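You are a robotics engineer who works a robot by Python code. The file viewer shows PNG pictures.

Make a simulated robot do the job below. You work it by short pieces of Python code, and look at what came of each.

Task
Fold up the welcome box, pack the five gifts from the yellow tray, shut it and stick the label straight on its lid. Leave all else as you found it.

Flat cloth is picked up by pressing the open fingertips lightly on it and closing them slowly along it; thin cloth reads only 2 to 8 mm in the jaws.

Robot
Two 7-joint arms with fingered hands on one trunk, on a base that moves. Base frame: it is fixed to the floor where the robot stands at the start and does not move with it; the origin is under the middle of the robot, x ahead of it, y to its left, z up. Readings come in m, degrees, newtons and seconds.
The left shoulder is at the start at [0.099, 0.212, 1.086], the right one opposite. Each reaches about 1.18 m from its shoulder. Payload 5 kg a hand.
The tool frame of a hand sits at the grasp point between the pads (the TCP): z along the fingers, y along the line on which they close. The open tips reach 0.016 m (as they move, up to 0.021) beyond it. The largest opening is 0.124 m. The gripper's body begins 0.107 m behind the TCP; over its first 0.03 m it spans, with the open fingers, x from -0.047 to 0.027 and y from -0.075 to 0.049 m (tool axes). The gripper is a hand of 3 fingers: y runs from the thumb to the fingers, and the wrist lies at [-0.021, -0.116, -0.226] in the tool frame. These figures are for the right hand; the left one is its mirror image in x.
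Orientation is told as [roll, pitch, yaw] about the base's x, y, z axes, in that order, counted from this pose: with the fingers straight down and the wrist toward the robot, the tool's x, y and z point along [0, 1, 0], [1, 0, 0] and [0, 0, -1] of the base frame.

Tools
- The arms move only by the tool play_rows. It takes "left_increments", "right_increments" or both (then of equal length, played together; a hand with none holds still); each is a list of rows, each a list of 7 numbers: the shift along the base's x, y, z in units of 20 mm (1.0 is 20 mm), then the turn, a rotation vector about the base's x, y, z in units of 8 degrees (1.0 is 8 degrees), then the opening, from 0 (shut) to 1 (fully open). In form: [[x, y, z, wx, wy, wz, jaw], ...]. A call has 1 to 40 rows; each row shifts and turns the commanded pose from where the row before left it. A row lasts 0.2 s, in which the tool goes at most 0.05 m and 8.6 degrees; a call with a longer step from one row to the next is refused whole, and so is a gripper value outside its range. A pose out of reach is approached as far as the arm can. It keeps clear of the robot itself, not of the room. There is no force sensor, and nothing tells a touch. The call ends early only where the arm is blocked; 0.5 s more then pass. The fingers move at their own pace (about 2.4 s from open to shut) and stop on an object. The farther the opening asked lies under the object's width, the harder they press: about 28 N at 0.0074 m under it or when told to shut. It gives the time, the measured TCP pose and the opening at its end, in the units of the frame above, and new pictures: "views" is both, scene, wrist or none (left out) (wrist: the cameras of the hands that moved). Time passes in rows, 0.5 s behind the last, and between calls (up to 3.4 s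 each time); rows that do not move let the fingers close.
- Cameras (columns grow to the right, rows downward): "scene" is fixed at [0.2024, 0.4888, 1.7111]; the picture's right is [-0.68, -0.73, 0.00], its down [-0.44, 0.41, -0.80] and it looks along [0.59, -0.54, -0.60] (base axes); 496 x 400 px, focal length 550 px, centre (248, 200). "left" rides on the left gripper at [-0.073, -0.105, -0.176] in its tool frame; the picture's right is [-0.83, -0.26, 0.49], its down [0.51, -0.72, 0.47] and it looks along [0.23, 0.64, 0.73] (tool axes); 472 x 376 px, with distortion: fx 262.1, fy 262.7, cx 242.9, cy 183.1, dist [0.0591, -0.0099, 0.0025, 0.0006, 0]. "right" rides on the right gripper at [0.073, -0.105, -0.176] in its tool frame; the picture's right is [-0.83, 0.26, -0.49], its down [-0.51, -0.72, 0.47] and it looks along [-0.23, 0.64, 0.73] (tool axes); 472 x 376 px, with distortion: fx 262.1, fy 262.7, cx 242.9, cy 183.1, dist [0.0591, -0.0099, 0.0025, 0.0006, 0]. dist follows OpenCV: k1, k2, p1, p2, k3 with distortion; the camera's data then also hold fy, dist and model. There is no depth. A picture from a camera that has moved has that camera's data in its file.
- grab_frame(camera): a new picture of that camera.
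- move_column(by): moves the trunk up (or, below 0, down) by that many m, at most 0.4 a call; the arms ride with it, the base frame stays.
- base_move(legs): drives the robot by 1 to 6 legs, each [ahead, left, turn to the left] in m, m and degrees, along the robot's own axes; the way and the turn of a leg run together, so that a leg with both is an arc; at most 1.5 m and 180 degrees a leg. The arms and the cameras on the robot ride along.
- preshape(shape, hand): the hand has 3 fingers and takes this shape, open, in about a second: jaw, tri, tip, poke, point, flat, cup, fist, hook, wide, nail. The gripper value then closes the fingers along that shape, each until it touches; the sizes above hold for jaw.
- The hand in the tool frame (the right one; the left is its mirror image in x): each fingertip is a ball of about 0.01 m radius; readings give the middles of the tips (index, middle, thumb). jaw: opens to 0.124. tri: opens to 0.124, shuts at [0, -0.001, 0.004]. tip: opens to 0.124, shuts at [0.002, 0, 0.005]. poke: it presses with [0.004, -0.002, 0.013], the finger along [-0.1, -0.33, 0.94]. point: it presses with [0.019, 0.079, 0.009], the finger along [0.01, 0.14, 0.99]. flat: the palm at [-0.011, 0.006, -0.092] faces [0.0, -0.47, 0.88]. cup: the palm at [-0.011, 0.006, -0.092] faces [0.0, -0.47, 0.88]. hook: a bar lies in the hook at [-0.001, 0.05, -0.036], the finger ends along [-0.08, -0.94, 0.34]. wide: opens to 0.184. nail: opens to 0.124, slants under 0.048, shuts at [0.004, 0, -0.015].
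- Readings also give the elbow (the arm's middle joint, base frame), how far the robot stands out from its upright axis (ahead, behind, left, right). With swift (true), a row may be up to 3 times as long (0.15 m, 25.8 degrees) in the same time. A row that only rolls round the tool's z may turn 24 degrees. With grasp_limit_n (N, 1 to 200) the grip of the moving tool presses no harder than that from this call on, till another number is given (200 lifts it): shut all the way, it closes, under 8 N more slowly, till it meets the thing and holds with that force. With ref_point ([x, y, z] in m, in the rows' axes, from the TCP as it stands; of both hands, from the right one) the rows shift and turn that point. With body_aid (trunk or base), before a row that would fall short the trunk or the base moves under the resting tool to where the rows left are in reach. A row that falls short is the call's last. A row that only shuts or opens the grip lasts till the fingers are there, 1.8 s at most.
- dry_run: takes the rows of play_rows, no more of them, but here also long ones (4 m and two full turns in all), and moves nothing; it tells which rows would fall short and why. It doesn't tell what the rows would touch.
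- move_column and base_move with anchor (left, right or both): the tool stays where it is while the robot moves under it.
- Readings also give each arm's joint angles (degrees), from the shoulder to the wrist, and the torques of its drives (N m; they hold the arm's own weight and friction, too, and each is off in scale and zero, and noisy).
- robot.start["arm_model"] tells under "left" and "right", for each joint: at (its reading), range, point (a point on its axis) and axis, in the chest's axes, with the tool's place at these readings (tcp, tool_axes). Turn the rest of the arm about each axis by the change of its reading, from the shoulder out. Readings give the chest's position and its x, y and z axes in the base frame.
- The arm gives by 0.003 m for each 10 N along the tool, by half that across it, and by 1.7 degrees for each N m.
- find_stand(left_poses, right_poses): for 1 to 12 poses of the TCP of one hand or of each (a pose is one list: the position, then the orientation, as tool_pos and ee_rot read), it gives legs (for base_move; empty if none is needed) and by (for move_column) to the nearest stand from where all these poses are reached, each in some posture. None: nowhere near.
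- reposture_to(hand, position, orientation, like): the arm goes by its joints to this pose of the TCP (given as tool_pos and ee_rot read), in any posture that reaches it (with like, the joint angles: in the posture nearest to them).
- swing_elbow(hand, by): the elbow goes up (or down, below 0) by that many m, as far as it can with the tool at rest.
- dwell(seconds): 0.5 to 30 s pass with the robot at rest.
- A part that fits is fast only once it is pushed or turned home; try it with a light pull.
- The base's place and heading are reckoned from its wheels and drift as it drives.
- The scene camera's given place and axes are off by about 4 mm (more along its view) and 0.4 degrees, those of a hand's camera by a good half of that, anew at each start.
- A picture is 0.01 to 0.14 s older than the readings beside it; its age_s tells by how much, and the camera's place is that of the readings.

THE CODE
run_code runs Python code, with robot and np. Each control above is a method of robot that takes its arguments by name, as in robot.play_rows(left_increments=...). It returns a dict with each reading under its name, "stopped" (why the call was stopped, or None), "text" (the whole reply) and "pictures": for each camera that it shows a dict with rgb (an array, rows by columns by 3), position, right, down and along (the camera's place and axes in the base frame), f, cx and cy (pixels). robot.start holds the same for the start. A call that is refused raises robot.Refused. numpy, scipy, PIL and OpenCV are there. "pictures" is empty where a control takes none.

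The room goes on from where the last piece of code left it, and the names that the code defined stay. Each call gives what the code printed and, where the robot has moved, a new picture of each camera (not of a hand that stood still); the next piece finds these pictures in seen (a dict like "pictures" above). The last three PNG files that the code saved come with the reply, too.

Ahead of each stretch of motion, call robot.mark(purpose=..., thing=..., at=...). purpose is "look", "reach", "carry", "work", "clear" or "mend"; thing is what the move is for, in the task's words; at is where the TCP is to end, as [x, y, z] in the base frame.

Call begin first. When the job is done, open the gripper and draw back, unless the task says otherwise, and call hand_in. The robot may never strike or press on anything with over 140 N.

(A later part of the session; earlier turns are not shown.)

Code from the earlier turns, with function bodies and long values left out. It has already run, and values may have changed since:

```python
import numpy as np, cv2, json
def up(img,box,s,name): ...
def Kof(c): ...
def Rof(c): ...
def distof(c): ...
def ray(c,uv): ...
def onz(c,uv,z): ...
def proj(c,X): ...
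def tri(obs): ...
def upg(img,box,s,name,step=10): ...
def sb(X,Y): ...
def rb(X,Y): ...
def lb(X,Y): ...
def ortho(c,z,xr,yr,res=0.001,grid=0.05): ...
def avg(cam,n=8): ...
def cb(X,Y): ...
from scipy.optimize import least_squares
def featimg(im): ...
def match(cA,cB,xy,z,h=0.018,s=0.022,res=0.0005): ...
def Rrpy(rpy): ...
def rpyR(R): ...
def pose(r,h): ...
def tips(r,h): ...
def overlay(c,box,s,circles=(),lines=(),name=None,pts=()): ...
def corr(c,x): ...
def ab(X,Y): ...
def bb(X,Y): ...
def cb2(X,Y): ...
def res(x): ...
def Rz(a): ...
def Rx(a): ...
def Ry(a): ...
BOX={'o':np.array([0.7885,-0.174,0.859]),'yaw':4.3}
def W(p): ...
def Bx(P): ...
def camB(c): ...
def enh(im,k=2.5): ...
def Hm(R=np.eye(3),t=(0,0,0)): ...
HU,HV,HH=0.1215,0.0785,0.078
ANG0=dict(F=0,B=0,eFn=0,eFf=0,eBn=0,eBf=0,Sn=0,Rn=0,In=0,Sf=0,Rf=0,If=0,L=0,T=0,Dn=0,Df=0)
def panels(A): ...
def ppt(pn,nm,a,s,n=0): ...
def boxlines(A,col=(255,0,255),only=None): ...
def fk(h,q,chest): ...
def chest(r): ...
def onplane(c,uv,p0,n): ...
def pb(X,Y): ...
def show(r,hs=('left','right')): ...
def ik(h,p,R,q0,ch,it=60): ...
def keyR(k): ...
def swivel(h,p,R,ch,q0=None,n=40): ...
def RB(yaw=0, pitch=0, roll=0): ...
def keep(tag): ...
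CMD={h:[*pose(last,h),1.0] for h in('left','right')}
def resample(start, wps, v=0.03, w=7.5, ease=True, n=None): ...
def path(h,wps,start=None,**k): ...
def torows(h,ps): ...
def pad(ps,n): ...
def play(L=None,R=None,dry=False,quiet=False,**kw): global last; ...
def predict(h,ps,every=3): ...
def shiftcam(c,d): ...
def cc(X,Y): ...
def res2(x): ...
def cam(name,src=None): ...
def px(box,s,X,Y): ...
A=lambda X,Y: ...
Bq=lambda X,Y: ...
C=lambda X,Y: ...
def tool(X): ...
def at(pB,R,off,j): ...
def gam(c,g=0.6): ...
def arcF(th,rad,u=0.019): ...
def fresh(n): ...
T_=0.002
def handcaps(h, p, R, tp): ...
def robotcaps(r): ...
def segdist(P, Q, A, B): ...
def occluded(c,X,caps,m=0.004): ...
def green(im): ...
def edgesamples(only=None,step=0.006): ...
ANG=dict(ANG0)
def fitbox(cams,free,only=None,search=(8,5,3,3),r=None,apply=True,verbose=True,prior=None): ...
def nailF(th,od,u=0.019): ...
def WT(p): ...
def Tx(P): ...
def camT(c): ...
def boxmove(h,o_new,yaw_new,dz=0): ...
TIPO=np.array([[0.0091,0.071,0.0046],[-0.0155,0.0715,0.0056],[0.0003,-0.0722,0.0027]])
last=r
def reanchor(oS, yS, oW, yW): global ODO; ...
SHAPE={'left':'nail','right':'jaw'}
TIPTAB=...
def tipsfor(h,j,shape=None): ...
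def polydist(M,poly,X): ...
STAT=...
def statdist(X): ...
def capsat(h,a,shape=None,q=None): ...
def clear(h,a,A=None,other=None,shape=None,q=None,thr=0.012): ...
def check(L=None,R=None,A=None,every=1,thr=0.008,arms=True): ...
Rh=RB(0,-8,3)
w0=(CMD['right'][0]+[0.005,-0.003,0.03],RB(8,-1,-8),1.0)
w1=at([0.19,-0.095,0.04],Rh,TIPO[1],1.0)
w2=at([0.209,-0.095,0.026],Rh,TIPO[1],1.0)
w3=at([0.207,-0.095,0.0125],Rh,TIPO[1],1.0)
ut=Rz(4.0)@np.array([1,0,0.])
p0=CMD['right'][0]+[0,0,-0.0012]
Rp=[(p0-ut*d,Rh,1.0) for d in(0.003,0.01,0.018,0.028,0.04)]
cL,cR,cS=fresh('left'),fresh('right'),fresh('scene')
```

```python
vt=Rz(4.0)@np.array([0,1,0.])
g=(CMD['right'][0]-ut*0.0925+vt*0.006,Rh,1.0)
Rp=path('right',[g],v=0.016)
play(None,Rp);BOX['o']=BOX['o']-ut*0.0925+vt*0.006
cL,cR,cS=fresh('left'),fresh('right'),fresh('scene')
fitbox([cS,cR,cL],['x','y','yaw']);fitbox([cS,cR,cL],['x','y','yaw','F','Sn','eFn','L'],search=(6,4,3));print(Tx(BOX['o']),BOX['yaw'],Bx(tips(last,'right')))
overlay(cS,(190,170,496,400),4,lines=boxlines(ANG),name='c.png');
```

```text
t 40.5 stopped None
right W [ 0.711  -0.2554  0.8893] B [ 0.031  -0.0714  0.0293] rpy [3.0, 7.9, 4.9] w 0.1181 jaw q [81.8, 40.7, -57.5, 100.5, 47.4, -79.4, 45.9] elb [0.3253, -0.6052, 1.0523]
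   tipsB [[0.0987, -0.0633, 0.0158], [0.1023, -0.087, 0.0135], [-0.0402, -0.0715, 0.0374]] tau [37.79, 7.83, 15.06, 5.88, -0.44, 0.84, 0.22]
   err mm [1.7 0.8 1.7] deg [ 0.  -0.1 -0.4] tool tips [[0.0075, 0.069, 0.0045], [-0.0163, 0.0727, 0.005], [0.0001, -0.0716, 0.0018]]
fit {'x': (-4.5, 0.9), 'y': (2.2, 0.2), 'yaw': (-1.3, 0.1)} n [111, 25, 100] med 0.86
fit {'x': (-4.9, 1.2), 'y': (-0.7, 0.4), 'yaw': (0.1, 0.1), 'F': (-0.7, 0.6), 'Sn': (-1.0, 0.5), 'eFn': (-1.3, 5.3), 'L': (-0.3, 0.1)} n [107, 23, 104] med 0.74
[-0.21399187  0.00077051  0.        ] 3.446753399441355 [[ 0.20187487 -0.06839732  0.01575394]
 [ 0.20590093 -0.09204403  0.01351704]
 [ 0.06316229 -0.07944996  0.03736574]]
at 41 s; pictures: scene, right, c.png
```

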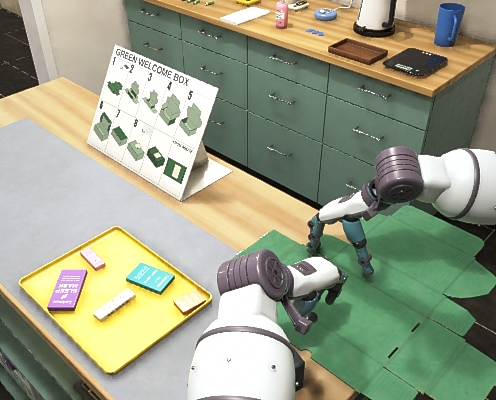

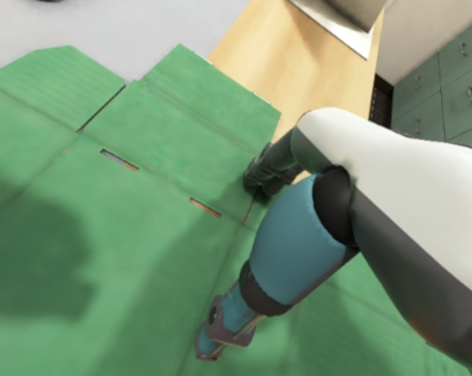

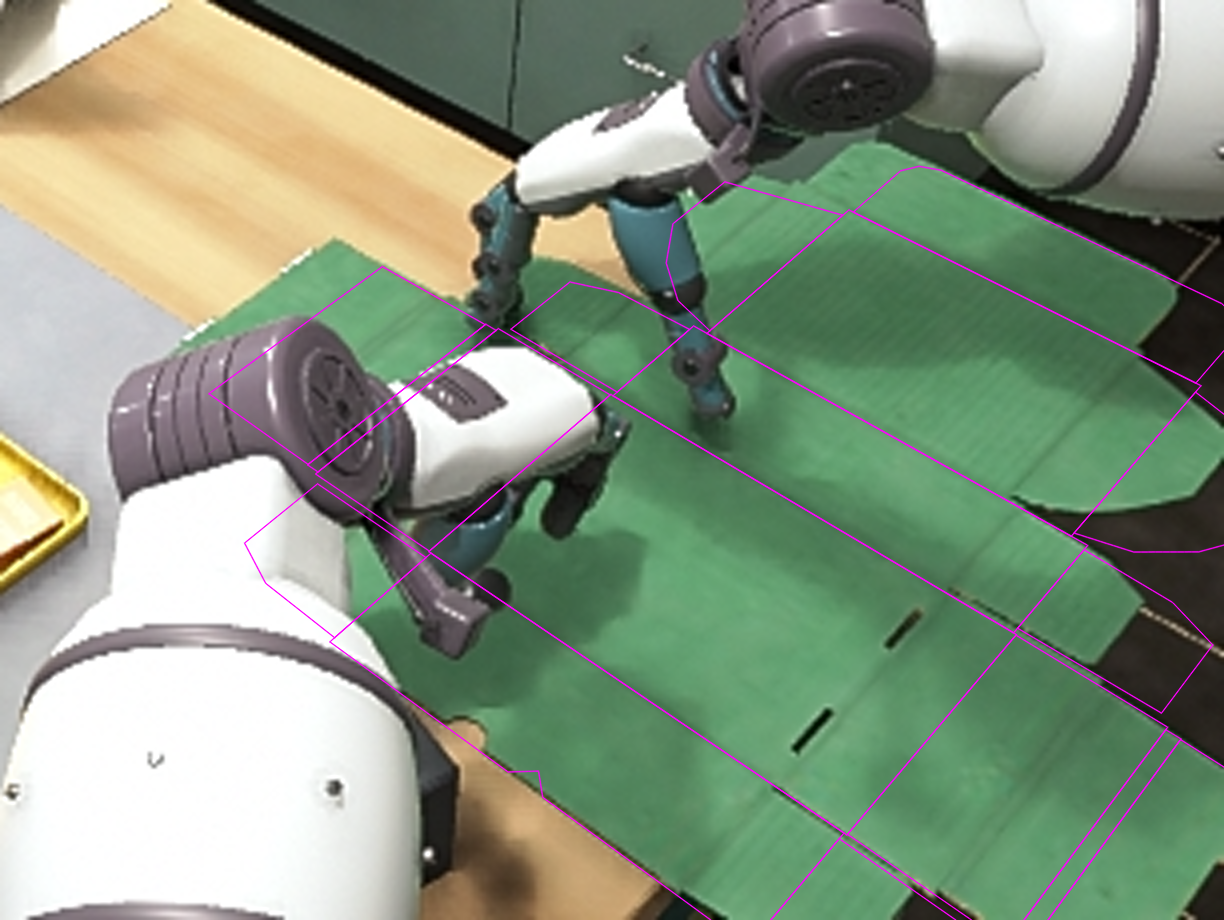

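```python
ANG.update(ANG0);BOX['o']=BOX['o']+ut*0.037
fitbox([cS,cR,cL],['x','y','yaw'],search=(10,6,4,3));fitbox([cS,cR,cL],['x','y','yaw','F','Sn','eFn','L'],search=(6,4,3));print(Tx(BOX['o']),BOX['yaw'],Bx(tips(last,'right')))
overlay(cS,(190,170,496,400),4,lines=boxlines(ANG),name='c.png')
edge=[(WT([-0.286,0.18,0]),WT([-0.289,-0.2,0]),(0,255,255))]
overlay(cL,(0,0,472,376),2.2,lines=boxlines(ANG)+edge,name='a.png');
```

```text
fit {'x': (0.9, 0.2), 'y': (0.2, 0.1), 'yaw': (-0.2, 0.0)} n [185, 118, 180] med 0.78
fit {'x': (0.0, 0.2), 'y': (0.6, 0.1), 'yaw': (-0.1, 0.0), 'F': (1.1, 0.2), 'Sn': (1.7, 0.6), 'eFn': (12.8, 7.5), 'L': (0.2, 0.1)} n [180, 119, 181] med 0.69
[-0.17594674  0.00119718  0.        ] 3.1514894859715334 [[ 0.16419886 -0.06864148  0.01575394]
 [ 0.16834672 -0.09226714  0.01351704]
 [ 0.02554508 -0.0804088   0.03736574]]
at 41 s; pictures: c.png, a.png
```

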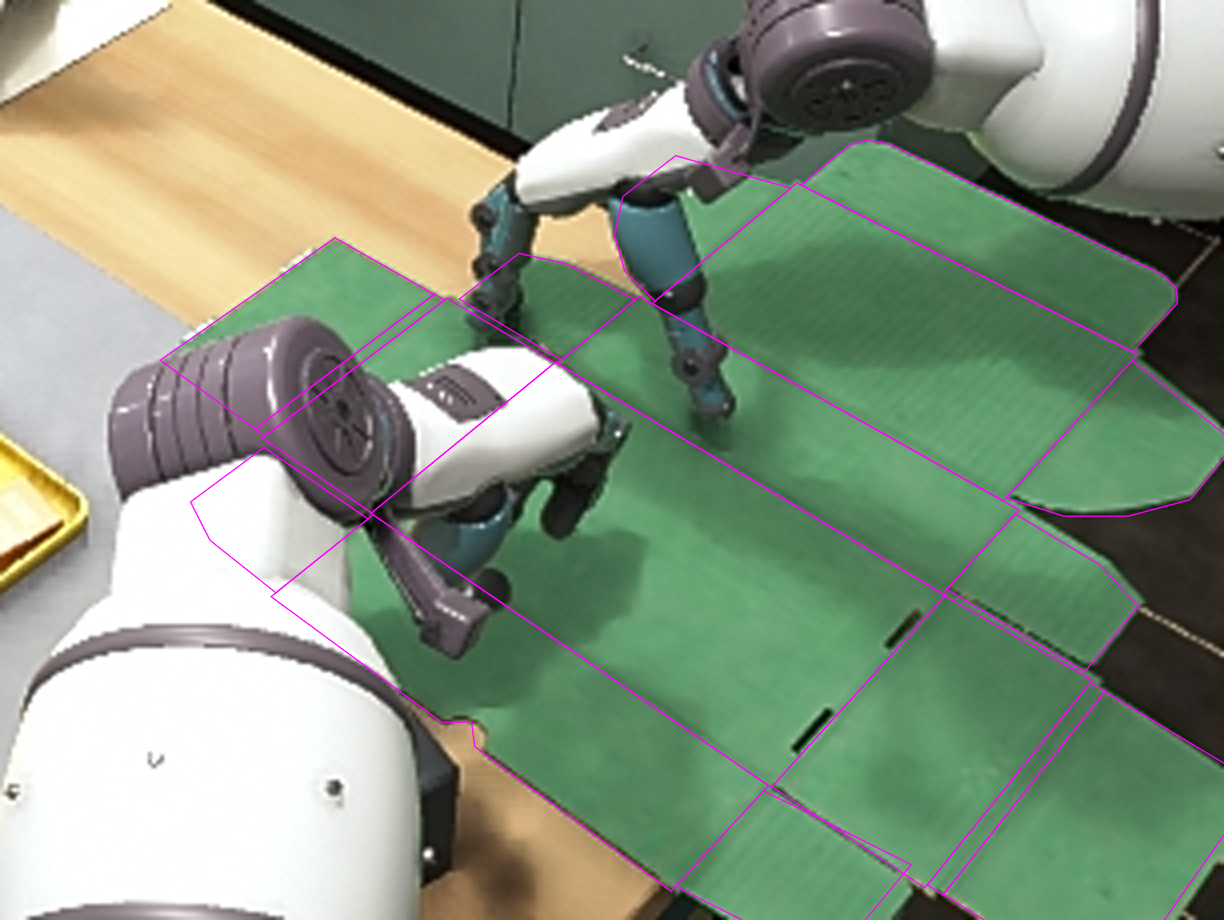

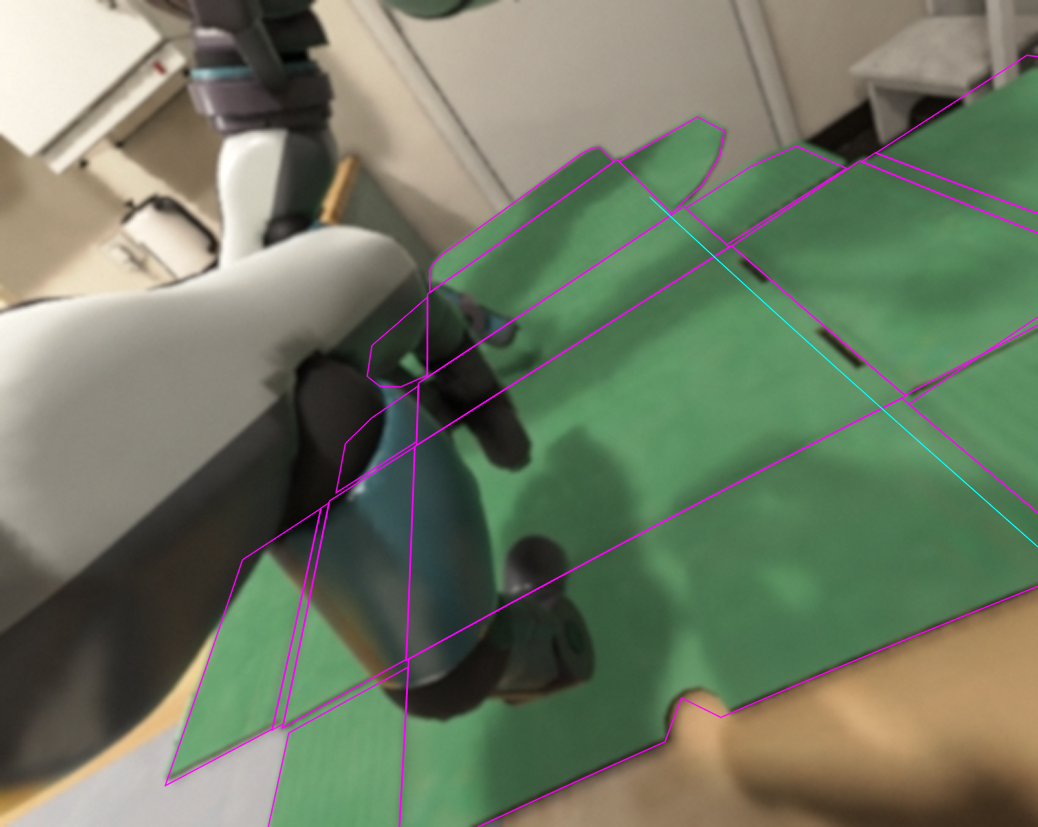

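```python
ANG.update(ANG0)
def tipoff(h,i,j,shape=None): return tipsfor(h,j,shape)[i]
hold=(W([0.045,-0.035,0.0165]),RB(50,0,0),0.4)
Rw=[(CMD['right'][0]+[0,0,0.02],RB(8,-6,3),0.9),(hold[0]+[0,0,0.025],hold[1],0.4)]
Rp=path('right',Rw);Rp+=path('right',[hold],start=Rp[-1],v=0.009)
JL=0.35;THL=tipoff('left',2,JL)
RL=RB(-68,33)
def onF(th,s,u,off=0.0115): 
    t=np.radians(th);return [u,HV+s*np.cos(t)+off*np.sin(t),0.001+s*np.sin(t)-off*np.cos(t)]
Lw=[at([-0.08,0.165,0.075],RB(-78,24),THL,JL),at([-0.135,0.182,0.035],RL,THL,JL),at([-0.138,0.178,-0.012],RL,THL,JL),at([-0.133,0.16,-0.018],RL,THL,JL),at([-0.132,0.141,-0.016],RL,THL,JL)]
Lp=path('left',Lw[:2],v=0.03);Lp+=path('left',Lw[2:],start=Lp[-1],v=0.015)
check(Lp,Rp);play(Lp,Rp,dry=True)
Lq=[at(onF(t,0.061,np.interp(t,[0,25,55],[-0.132,-0.125,-0.1])),RL,THL,JL) for t in range(0,126,12)]
check(Lq,[hold],A=[dict(F=t) for t in range(0,126,12)])
```

```text
1  L {dispenser: (thb1, 2)}
10  R {table: (idx2, 6), base: (idx2, 4)}
11  L {table: (idx2, 6), F: (idx2, 4), eFn: (idx2, 5)} R {table: (idx2, 2), base: (idx2, 0)}
12  L {table: (idx2, 6), F: (idx2, 4), eFn: (idx2, 6)} R {table: (idx2, 2), base: (idx2, 0)}
13  L {table: (thb2, 6), F: (idx2, 5), eFn: (thb2, 6)} R {table: (idx2, 2), base: (idx2, 0)}
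left end q [ 51.  54. -51. 123.  74. -23. -23.] elbow [0.14 0.48 0.98]
right end q [ 80.  45. -59. 104.  68. -62.  -3.] elbow [ 0.3  -0.64  1.05]
14 rows: every row is in reach
left fingertips at the last pose, as now bent (base frame): [[0.488, -0.094, 0.874], [0.483, -0.044, 0.893], [0.47, -0.054, 0.848]]
right fingertips at the last pose, as now bent (base frame): [[0.694, -0.156, 0.874], [0.715, -0.168, 0.873], [0.615, -0.273, 0.876]]
0  L {table: (thb2, 6), F: (thb2, 5), eFn: (thb2, 0)} R {table: (idx2, 2), base: (idx2, 0)}
1  L {table: (thb2, 3), F: (thb2, 3), eFn: (thb2, 0)} R {table: (idx2, 2), base: (idx2, 0)}
2  L {table: (thb1, 7), F: (thb2, 1), eFn: (thb2, 0)} R {table: (idx2, 2), base: (idx2, 0)}
3  L {table: (thb1, 7), F: (thb2, 0), eFn: (thb2, 1)} R {table: (idx2, 2), base: (idx2, 0)}
4  L {F: (thb2, 0), eFn: (thb2, 7)} R {table: (idx2, 2), base: (idx2, 0)}
5  L {F: (thb2, 0)} R {table: (idx2, 2), base: (idx2, 0)}
6  L {F: (thb2, 0)} R {table: (idx2, 2), base: (idx2, 0)}
7  L {F: (thb2, 0)} R {table: (idx2, 2), base: (idx2, 0)}
8  L {F: (thb2, 0)} R {table: (idx2, 2), base: (idx2, 0)}
9  L {F: (thb2, 0)} R {table: (idx2, 2), base: (idx2, 0)}
10  L {F: (thb2, 0)} R {table: (idx2, 2), base: (idx2, 0)}
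left end q [ 59.  43. -50. 124.  60. -36.  -6.] elbow [0.22 0.41 0.95]
right end q [ 80.  45. -60. 104.  69. -61.  -3.] elbow [ 0.3  -0.64  1.05]
at 41 s; pictures: scene
```

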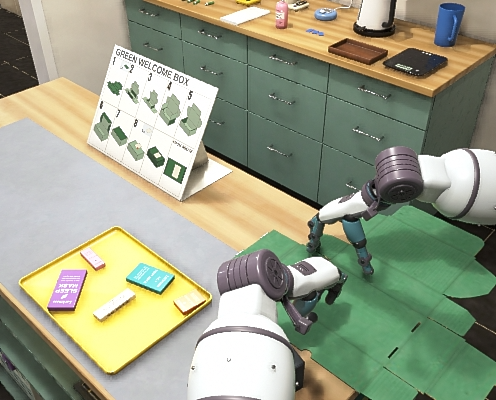

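```python
RL=RB(-68,38)
Lw=[at([-0.07,0.14,0.072],RB(-78,25),THL,JL),at([-0.135,0.18,0.035],RL,THL,JL),at([-0.138,0.178,-0.012],RL,THL,JL),at([-0.134,0.16,-0.017],RL,THL,JL),at([-0.133,0.141,-0.015],RL,THL,JL)]
Lp=path('left',Lw[:2],v=0.03);Lp+=path('left',Lw[2:],start=Lp[-1],v=0.015)
check(Lp,Rp,thr=0.006)
robot.mark(purpose='reach',thing='front wall of the welcome box',at=Lp[-1][0].tolist())
play(Lp,Rp);
```

```text
10  R {table: (idx2, 6), base: (idx2, 4)}
11  R {table: (idx2, 2), base: (idx2, 0)}
12  L {eFn: (thb2, 5)} R {table: (idx2, 2), base: (idx2, 0)}
13  L {eFn: (thb2, 5)} R {table: (idx2, 2), base: (idx2, 0)}
left end q [ 48.  55. -51. 123.  85. -18. -36.] elbow [0.13 0.48 0.98]
right end q [ 80.  45. -59. 104.  68. -62.  -3.] elbow [ 0.3  -0.64  1.05]
t 44.3 stopped None
left W [ 0.4845 -0.0799  0.8525] B [-0.1198  0.1093 -0.0075] rpy [0.0, -37.7, -64.9] w 0.0435 nail q [47.5, 55.0, -49.8, 123.3, 83.6, -18.3, -34.7] elb [0.124, 0.4813, 0.9822]
   tipsB [[-0.117, 0.0927, 0.024], [-0.1221, 0.149, 0.0353], [-0.1351, 0.1414, -0.0136]] tau [20.64, 14.74, 11.95, 10.68, 0.5, 1.64, 0.27]
right W [ 0.6572 -0.2142  0.8802] B [ 0.0452 -0.0343  0.0202] rpy [0.1, 0.1, 52.7] w 0.0493 jaw q [80.0, 45.3, -59.3, 104.2, 68.3, -61.8, -2.7] elb [0.2965, -0.6362, 1.0517]
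   tipsB [[0.0613, -0.0027, 0.0151], [0.0798, -0.0189, 0.0158], [0.0222, -0.0609, 0.0164]] tau [34.2, 9.94, 15.34, 4.18, 0.27, 1.28, 0.26]
   err mm [-2.9  0.6  0.9] deg [ 0.3  0.1 -0.1] tool tips [[-0.0036, 0.0323, -0.0149], [0.0127, -0.0037, -0.0569], [-0.0022, -0.0318, -0.0169]]
   err mm [0.2 0.7 3.7] deg [-0.   0.1 -0.5] tool tips [[0.0083, 0.0345, 0.0051], [-0.0163, 0.0342, 0.0043], [0.0003, -0.0351, 0.0039]]
at 44 s; pictures: scene, right, left
```

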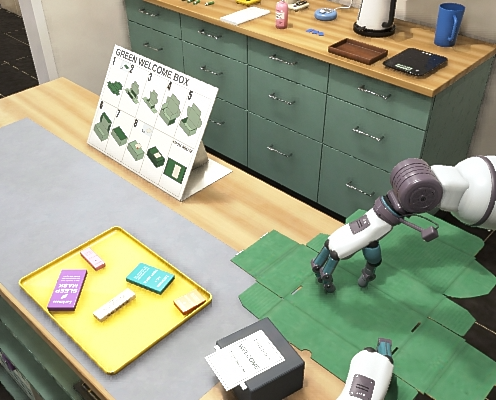

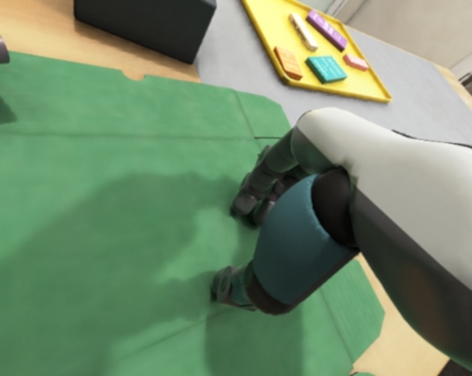

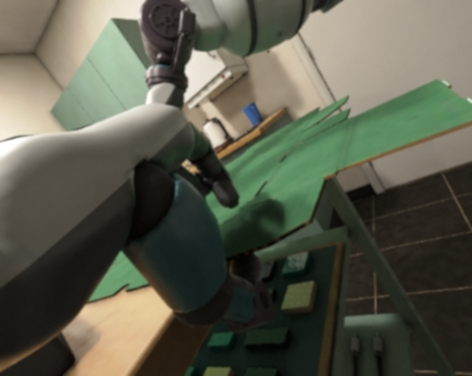

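```python
ths=[0,8,18,30,42,54,66,78,90,100]
Lp=[at(onF(t,0.061,np.interp(t,[0,15,30,60],[-0.131,-0.128,-0.118,-0.1])),RB(-68,np.interp(t,[0,100],[38,30])),THL,JL) for t in ths]
robot.mark(purpose='work',thing='front wall of the welcome box (fold up)',at=Lp[-1][0].tolist())
play(Lp);
cL,cR,cS=fresh('left'),fresh('right'),fresh('scene')
ANG['F']=100
overlay(cR,(0,0,472,376),2.2,lines=boxlines(ANG),name='b.png');
```

```text
t 46.8 stopped None
left W [ 0.5204 -0.1411  0.9255] B [-0.0873  0.0462  0.0655] rpy [-0.1, -30.3, -64.7] w 0.0431 nail q [58.8, 44.7, -48.4, 124.9, 62.0, -38.8, -6.4] elb [0.2114, 0.4234, 0.9578]
   tipsB [[-0.083, 0.026, 0.0947], [-0.0875, 0.0805, 0.1127], [-0.1025, 0.0792, 0.0641]] tau [28.31, 6.56, 13.57, 10.5, 0.29, 2.62, 0.33]
   err mm [-3.6 -0.2  0.9] deg [-0.3 -0.   0.1] tool tips [[-0.0036, 0.0323, -0.0149], [0.0127, -0.0037, -0.0569], [-0.0016, -0.032, -0.0171]]
at 47 s; pictures: scene, right, left, b.png
```

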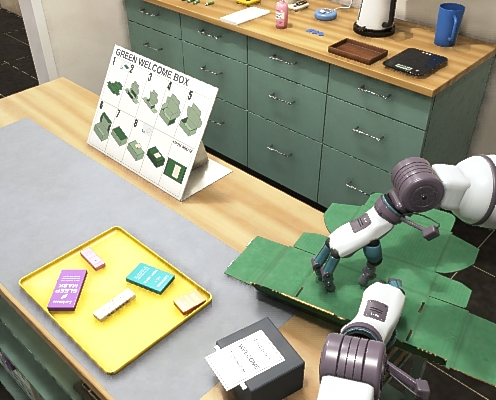

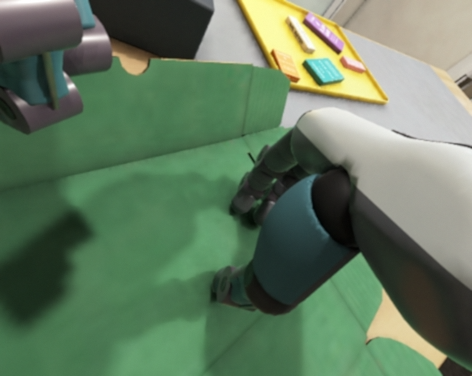

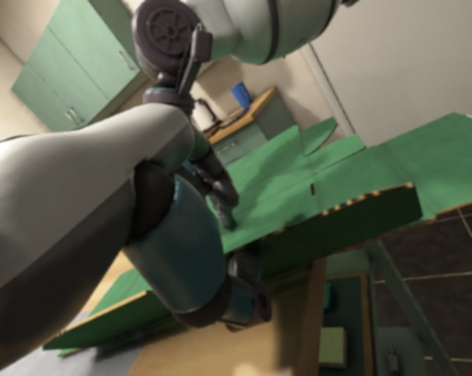

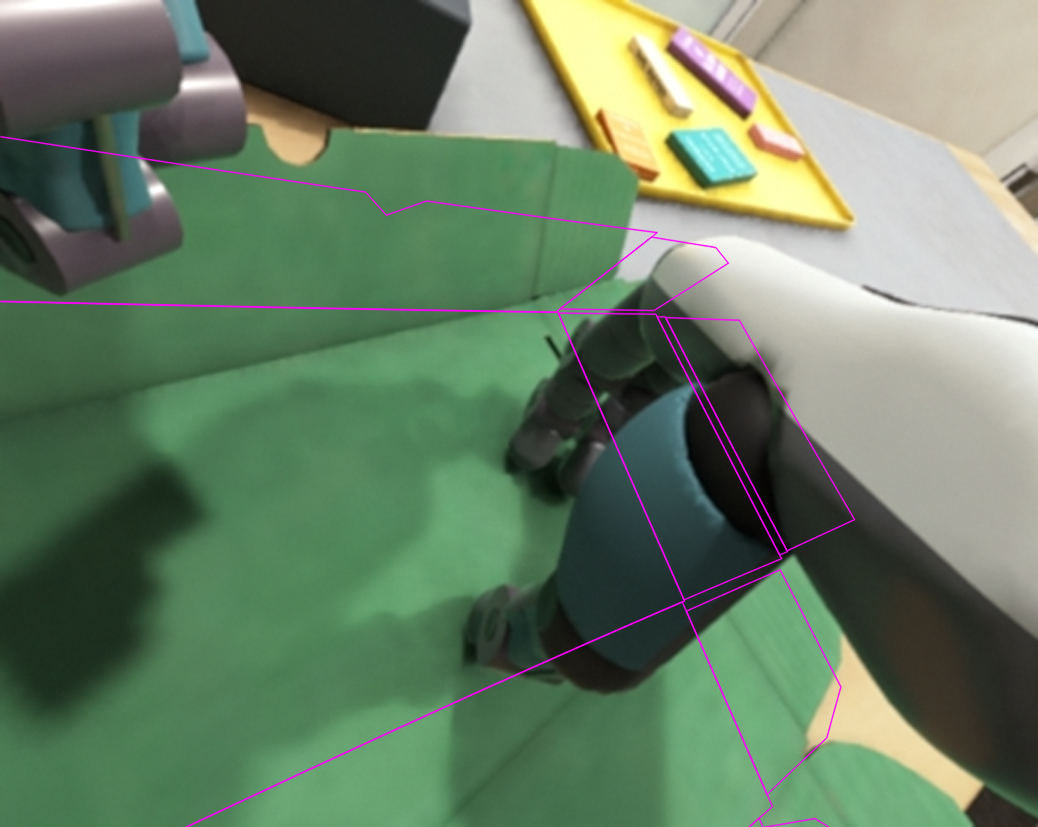

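```python
def turnbox(da,about):
    c=W(about);c[2]=BOX['o'][2];BOX['o']=c+Rz(da)@(BOX['o']-c);BOX['yaw']+=da
turnbox(11,[0.07,-0.02,0]);ANG['F']=72
fitbox([cS,cR],['x','y','yaw','F'],search=(14,10,7,5,3));fitbox([cS,cR,cL],['x','y','yaw','F','eFf','eFn','Sn','L'],search=(6,4,3));print(Tx(BOX['o']),BOX['yaw'],Bx(tips(last,'right')),Bx(tips(last,'left')))
overlay(cR,(0,0,472,376),2.2,lines=boxlines(ANG),name='b.png')
overlay(cS,(190,170,496,400),4,lines=boxlines(ANG),name='c.png');overlay(gam(cL),(0,0,472,376),2.2,lines=boxlines(ANG),name='a.png');
```

```text
fit {'x': (5.0, 0.4), 'y': (-14.3, 0.3), 'yaw': (3.3, 0.1), 'F': (56.9, 0.4)} n [379, 36] med 0.89
fit {'x': (-0.1, 0.3), 'y': (0.1, 0.3), 'yaw': (-0.2, 0.1), 'F': (57.9, 0.2), 'eFf': (-0.0, 0.4), 'eFn': (3.0, 0.5), 'Sn': (-0.2, 0.3), 'L': (0.5, 0.1)} n [381, 34, 227] med 0.81
[-0.17503956 -0.02697242  0.        ] 17.26430118303803 [[ 0.06447649  0.01084768  0.01542431]
 [ 0.07809288 -0.01064042  0.01791941]
 [ 0.01205088 -0.03741054  0.0180775 ]] [[-0.06877446  0.07307978  0.09466624]
 [-0.0598671   0.1271135   0.11274124]
 [-0.07470585  0.12942844  0.06412157]]
at 47 s; pictures: b.png, c.png, a.png
```

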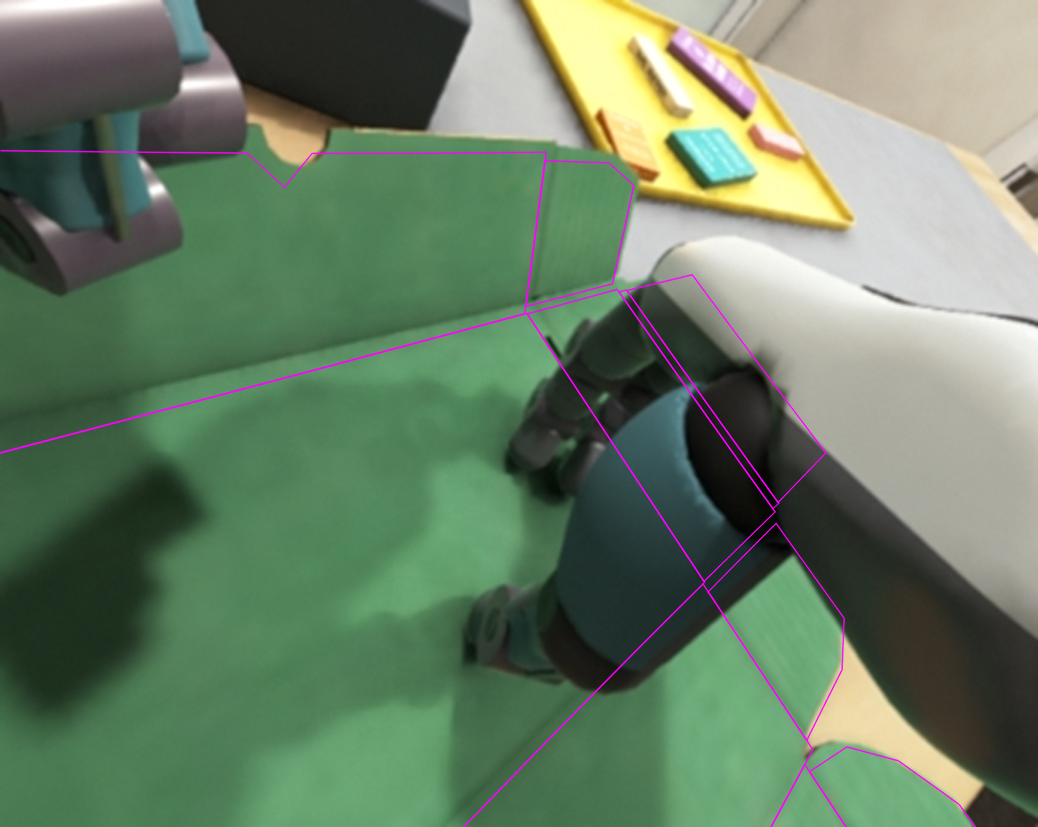

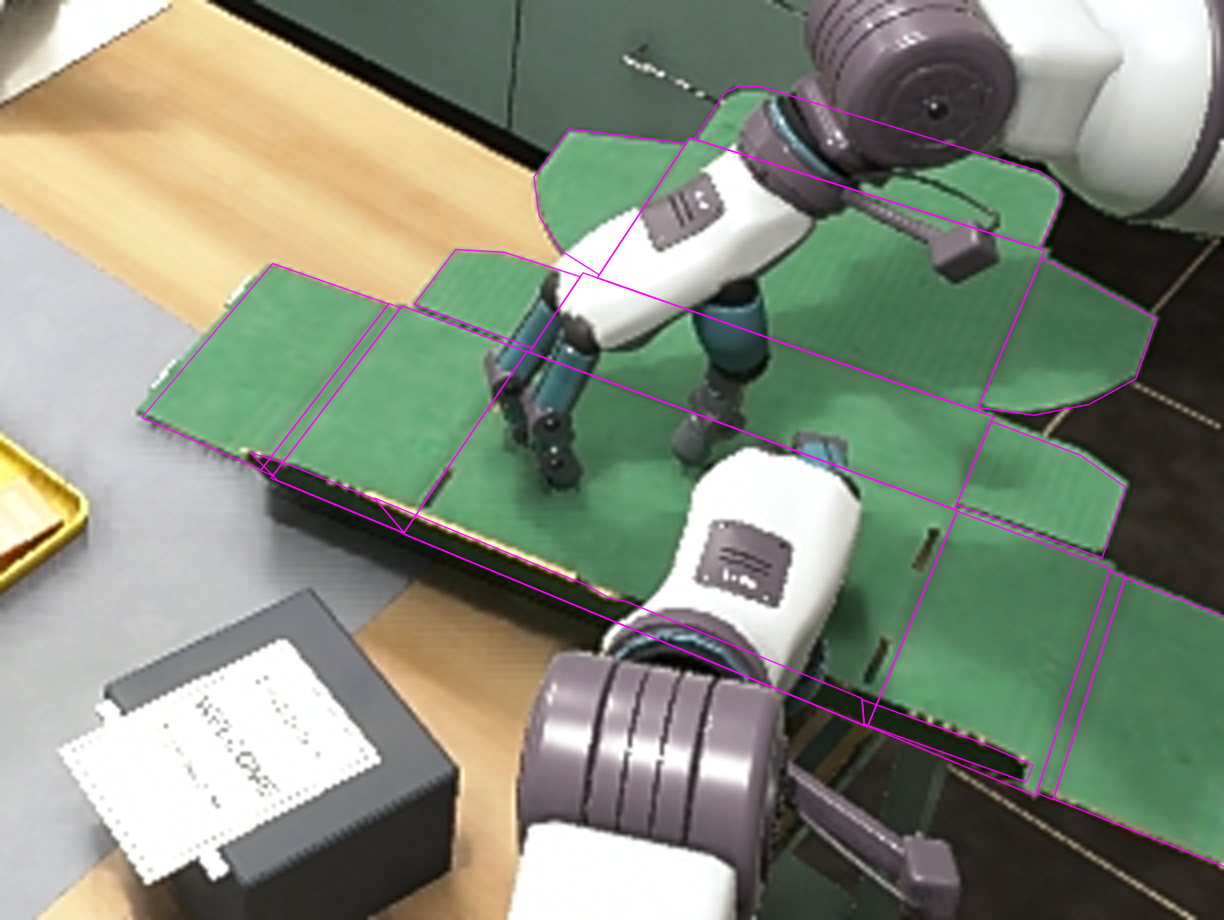

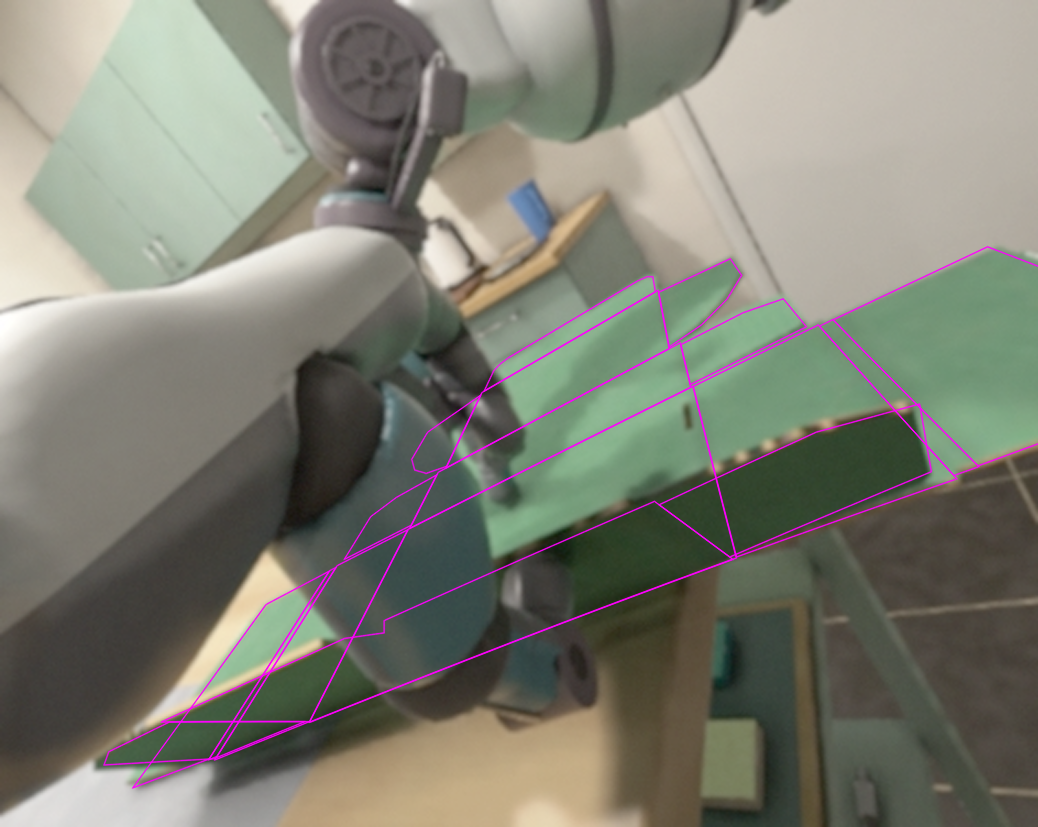

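```python
TILT={'roll':0.,'pitch':0.,'z':0.}
ANG0.update(roll=0.,pitch=0.,lift=0.);ANG.update(roll=0.,pitch=0.,lift=0.)
_pan=panels
def panels(A):
    A={**ANG0,**A};G=Hm(Ry(A['pitch'])@Rx(A['roll']),(0,0,A['lift']/1000))
    return {k:(G@M,pl) for k,(M,pl) in _pan(A).items()}
def fitpts(items,free,verbose=True,w0=0.02):
    # items: (camera, pixel, panel, a, s) for points, or (camera, pixel, panel, (a0,s0),(a1,s1)) for a pixel on a line
    o0,y0=BOX['o'].copy(),BOX['yaw']
    def unpack(x):
        d=dict(zip(free,x));return o0+np.array([d.get('x',0),d.get('y',0),0])/1000,y0+d.get('yaw',0),{k:ANG[k]+d.get(k,0) for k in ANG}
    def rs(x):
        o,yaw,A=unpack(x);pn=panels(A);r=[]
        for c,uv,nm,a,s in items:
            f=lambda q:o+Rz(yaw)@ppt(pn,nm,*q)
            if np.isscalar(a): r+=list(proj(c,f((a,s)))[0]-uv)
            else:
                n=np.cross(f(a)-c['position'],f(s)-c['position']);r.append(ray(c,uv)@n/np.linalg.norm(n)*c['f'])
        return np.r_[r,x*w0]
    sol=least_squares(rs,np.zeros(len(free)),loss='soft_l1',f_scale=1.5);o,yaw,A=unpack(sol.x)
    sd=np.sqrt(np.diag(np.linalg.inv(sol.jac.T@sol.jac)))
    if verbose: print('fit',{k:(round(float(A[k] if k in A else v),1),round(float(s_),1)) for k,v,s_ in zip(free,sol.x,sd)},'res',rs(sol.x)[:-len(free)].round(1))
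    BOX['o'],BOX['yaw']=o,yaw;ANG.update(A)
P22=lambda X,Y:px((0,0),2.2,X,Y);PS=lambda X,Y:px((190,170),4,X,Y)
it=[(cR,P22(556,141),'F',.12,.0775),(cR,P22(329,128),'F',.0095,.0775),(cR,P22(260,126),'F',-.0095,.0775),(cR,P22(533,299),'F',.12,0),(cR,P22(5,416),'F',(-.12,0),(.12,0)),
(cS,PS(272,264),'If',.0735,.0755),(cS,PS(139,414),'If',-.0735,.0755),(cS,PS(928,549),'base',-.116,-.0415),(cS,PS(876,660),'base',-.116,.0415),(cS,PS(1157,320),'Dn',-.124,.07),(cS,PS(570,130),'Df',.124,.07),(cS,PS(1127,486),'eBn',-.06,.074),(cL,P22(688,415),'base',-.116,-.0415),(cL,P22(988,247),'In',-.0735,.0755)]
fitpts(it,['x','y','yaw','F','roll','pitch','lift','B','L'])
overlay(cR,(0,0,472,376),2.2,lines=boxlines(ANG),name='b.png')
overlay(cS,(190,170,496,400),4,lines=boxlines(ANG),name='c.png');overlay(gam(cL),(0,0,472,376),2.2,lines=boxlines(ANG),name='a.png');
print(Tx(BOX['o']),BOX['yaw'],Bx(tips(last,'right')),Bx(tips(last,'left')));show(last)
```

```text
fit {'x': (0.6, 0.7), 'y': (3.3, 1.0), 'yaw': (-0.5, 0.2), 'F': (56.6, 2.0), 'roll': (2.6, 0.8), 'pitch': (0.6, 0.3), 'lift': (4.0, 0.8), 'B': (5.4, 3.4), 'L': (-3.6, 5.0)} res [ 1.3 -1.4 -2.3  0.1  0.9 -0.4 -0.7  1.6 -2.4 -0.3  0.5 -0.4 -1.  -1.2
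  1.  -0.3  0.3  0.3 -0.1 -0.1  0.2 -0.4 -0.1 -0.6  0.9  0.5 -1.7]
[-0.17422276 -0.02371325  0.        ] 16.726453222788653 [[ 0.06288044  0.00844161  0.01542431]
 [ 0.07669794 -0.01291773  0.01791941]
 [ 0.01091014 -0.04030661  0.0180775 ]] [[-0.07094882  0.06942013  0.09466624]
 [-0.06254907  0.12353508  0.11274124]
 [-0.07740889  0.12571063  0.06412157]]
t 46.8 stopped None
left W [ 0.5204 -0.1411  0.9255] B [-0.0705  0.0901  0.0655] rpy [-0.1, -30.3, -64.7] w 0.0431 nail q [58.8, 44.7, -48.4, 124.9, 62.0, -38.8, -6.4] elb [0.2114, 0.4234, 0.9578]
   tipsB [[-0.0709, 0.0694, 0.0947], [-0.0625, 0.1235, 0.1127], [-0.0774, 0.1257, 0.0641]] tau [28.31, 6.56, 13.57, 10.5, 0.29, 2.62, 0.33]
right W [ 0.6573 -0.2148  0.8821] B [ 0.0394 -0.0199  0.0221] rpy [0.0, -0.2, 52.8] w 0.0487 jaw q [79.9, 45.5, -59.1, 104.4, 68.5, -61.5, -2.6] elb [0.2983, -0.6398, 1.0522]
   tipsB [[0.0629, 0.0084, 0.0154], [0.0767, -0.0129, 0.0179], [0.0109, -0.0403, 0.0181]] tau [31.5, 8.13, 11.68, 4.08, 0.48, 0.47, 0.27]
at 47 s; pictures: b.png, c.png, a.png
```

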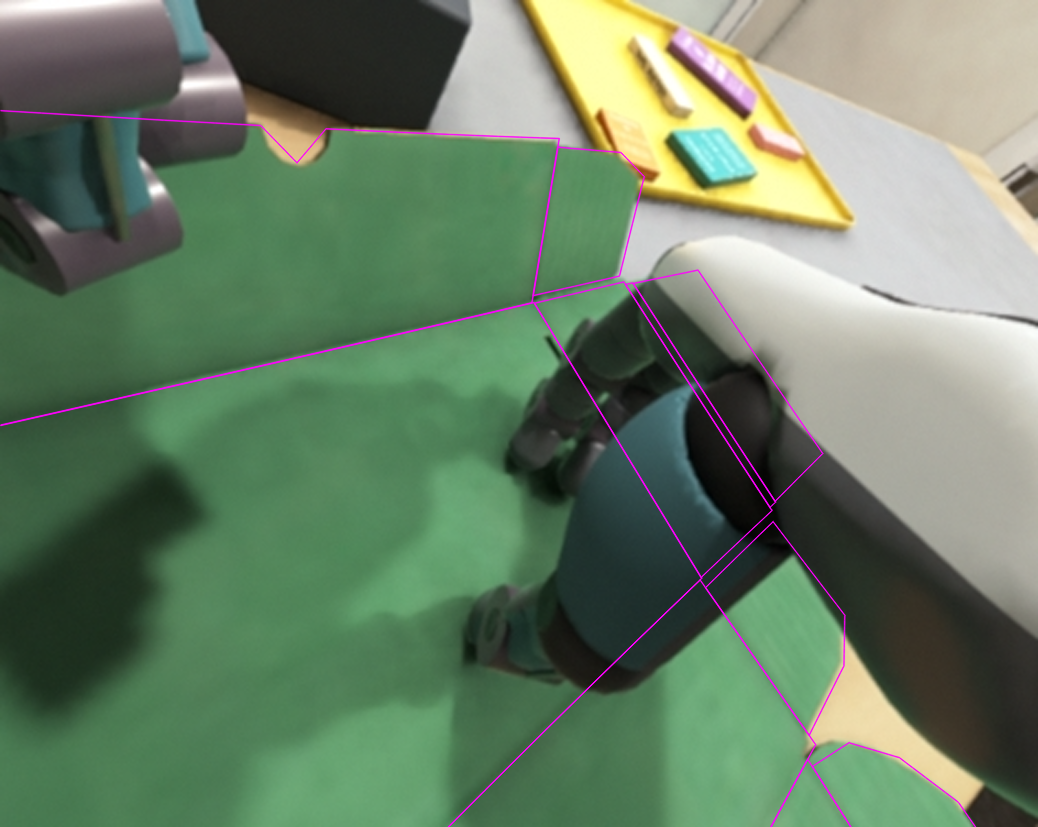

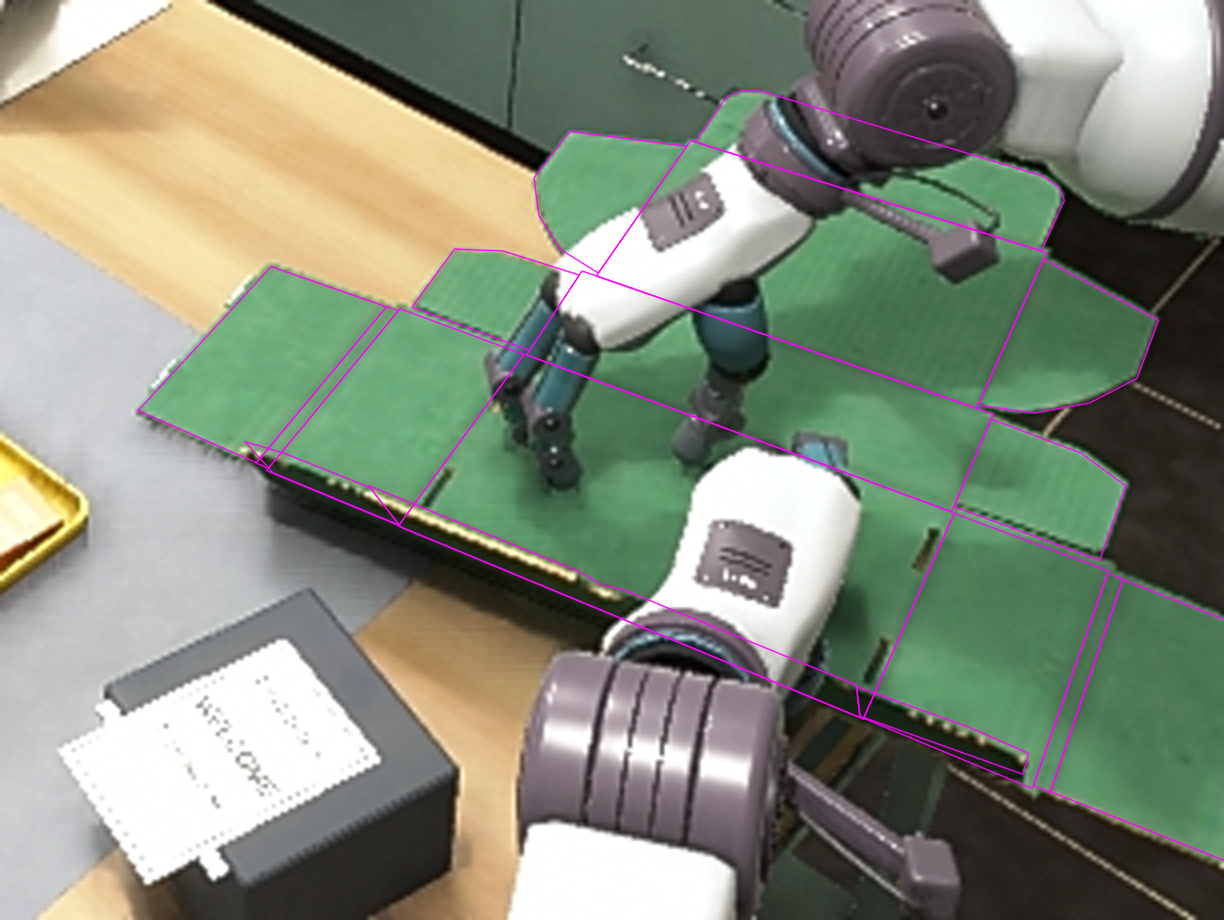

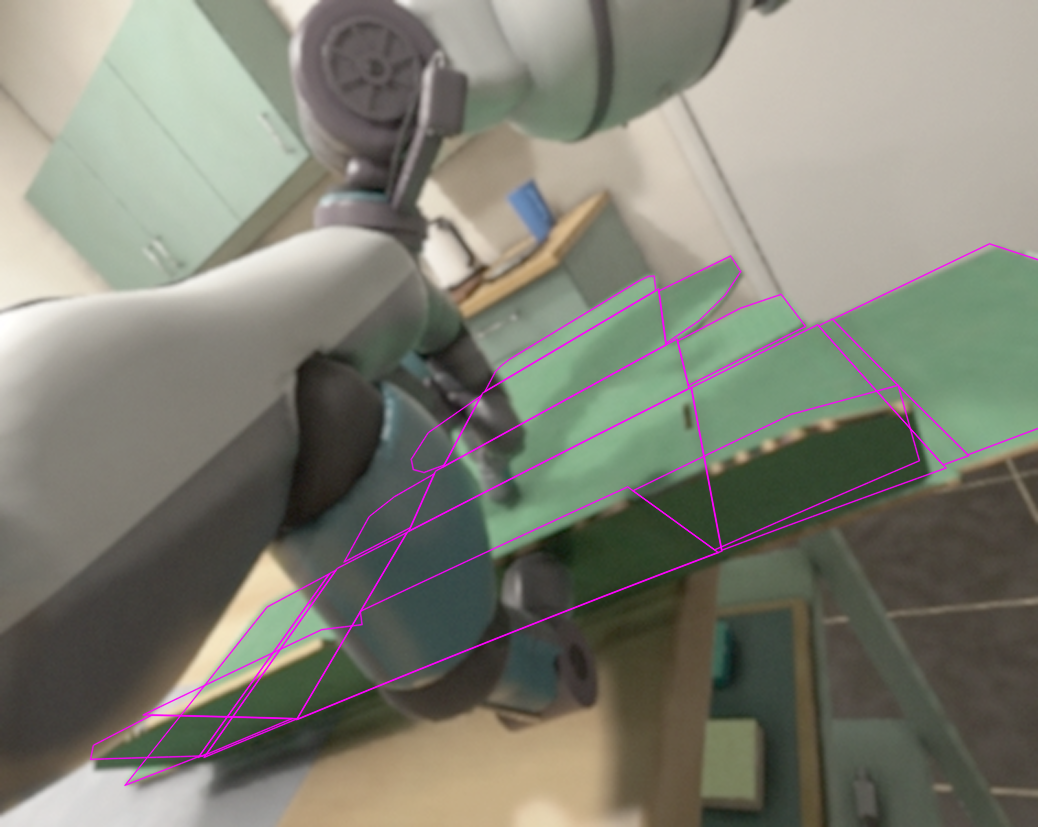

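```python
def cmdpose(h):
    key=h+' fingertips at the last pose, as now bent (base frame)';acc=[]
    for k in range(8):
        s=k*0.000125
        d=robot.dry_run(**{h+'_increments':[[s/0.02]*3+[0,0,0,float(CMD[h][2])]]});acc.append(np.array(d[key])-s)
    Xw=np.mean(acc,0);return Xw
def sync(h,apply=True):
    Xw=cmdpose(h);tp=np.array(last[h+'_fingertips'])
    d=(Xw-(CMD[h][0]+tp@CMD[h][1].T));print(h,'cmd offset mm',(d*1000).round(1).tolist(),'measured-cmd',((tips(last,h)-Xw).mean(0)*1000).round(1))
    if apply: CMD[h][0]=CMD[h][0]+d.mean(0)
sync('left');sync('right')
```

```text
left cmd offset mm [[-3.3, 0.6, 0.5], [-2.6, 0.8, 0.7], [-3.2, 0.3, 0.7]] measured-cmd [-0.6 -0.6  0.2]
right cmd offset mm [[1.2, -1.3, 2.2], [1.1, -0.8, 1.6], [1.6, -0.7, 1.3]] measured-cmd [-1.   0.9  3.9]
at 47 s; pictures: scene
```

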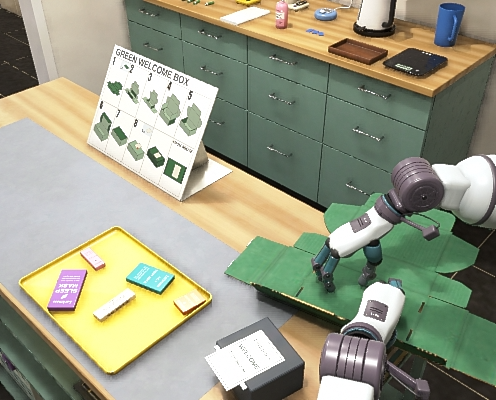

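```python
ANG.update(roll=0,pitch=0,lift=0,B=0,L=0,F=57)
RL=RB(-80,32)
Lp=[at(onF(t,s,u),RL,THL,JL) for t,s,u in[(52,0.068,-0.075),(42,0.06,-0.068),(32,0.058,-0.055),(28,0.058,-0.05)]]
Rp=[(CMD['right'][0]+[0,0,-d],CMD['right'][1],0.4) for d in(0.002,0.005,0.007)]
check(Lp,Rp,A=dict(F=57),thr=0.005)
robot.mark(purpose='mend',thing='front wall of the welcome box',at=Lp[-1][0].tolist())
play(Lp,Rp);
```

```text
0  R {table: (idx2, 1), base: (idx2, -1)}
1  L {F: (mid2, -3)} R {table: (idx2, -2), base: (idx2, -4)}
2  L {table: (thb1, 0), F: (mid1, -11)} R {table: (idx2, -4), base: (idx2, -6)}
3  L {table: (thb1, -4), F: (mid1, -9)} R {table: (idx2, -4), base: (idx2, -6)}
left end q [ 57.  46. -50. 119.  66. -31. -14.] elbow [0.2  0.43 0.96]
right end q [ 79.  45. -60. 103.  68. -61.  -4.] elbow [ 0.3  -0.64  1.05]
t 48.1 stopped None
left W [ 0.544  -0.1225  0.8838] B [-0.0425  0.1011  0.0238] rpy [0.1, -31.8, -63.4] w 0.0431 nail q [56.8, 45.6, -49.9, 119.7, 65.5, -32.1, -13.3] elb [0.1995, 0.4288, 0.9585]
   tipsB [[-0.0427, 0.0812, 0.0535], [-0.0358, 0.1359, 0.0702], [-0.0513, 0.1348, 0.0218]] tau [25.99, 8.89, 12.89, 8.88, 0.21, 1.29, 0.17]
right W [ 0.6579 -0.2113  0.8781] B [ 0.041  -0.0167  0.0181] rpy [0.3, -0.4, 52.8] w 0.0473 jaw q [79.6, 45.1, -59.2, 103.8, 68.5, -61.0, -3.1] elb [0.2996, -0.6363, 1.0475]
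   tipsB [[0.0648, 0.0112, 0.0139], [0.0756, -0.0118, 0.0141], [0.0189, -0.032, 0.016]] tau [25.75, 13.64, 8.71, 1.01, -0.5, -1.27, -0.14]
   err mm [-1.9  1.1  2.9] deg [ 0.2  0.  -0.1] tool tips [[-0.0036, 0.0323, -0.0149], [0.0127, -0.0037, -0.0569], [-0.0029, -0.0306, -0.0166]]
   err mm [-0.4  4.5  6.9] deg [ 0.5 -0.  -0.4] tool tips [[0.0085, 0.0356, 0.0045], [-0.0164, 0.0308, 0.0041], [0.0006, -0.0269, 0.0019]]
at 48 s; pictures: scene, right, left
```

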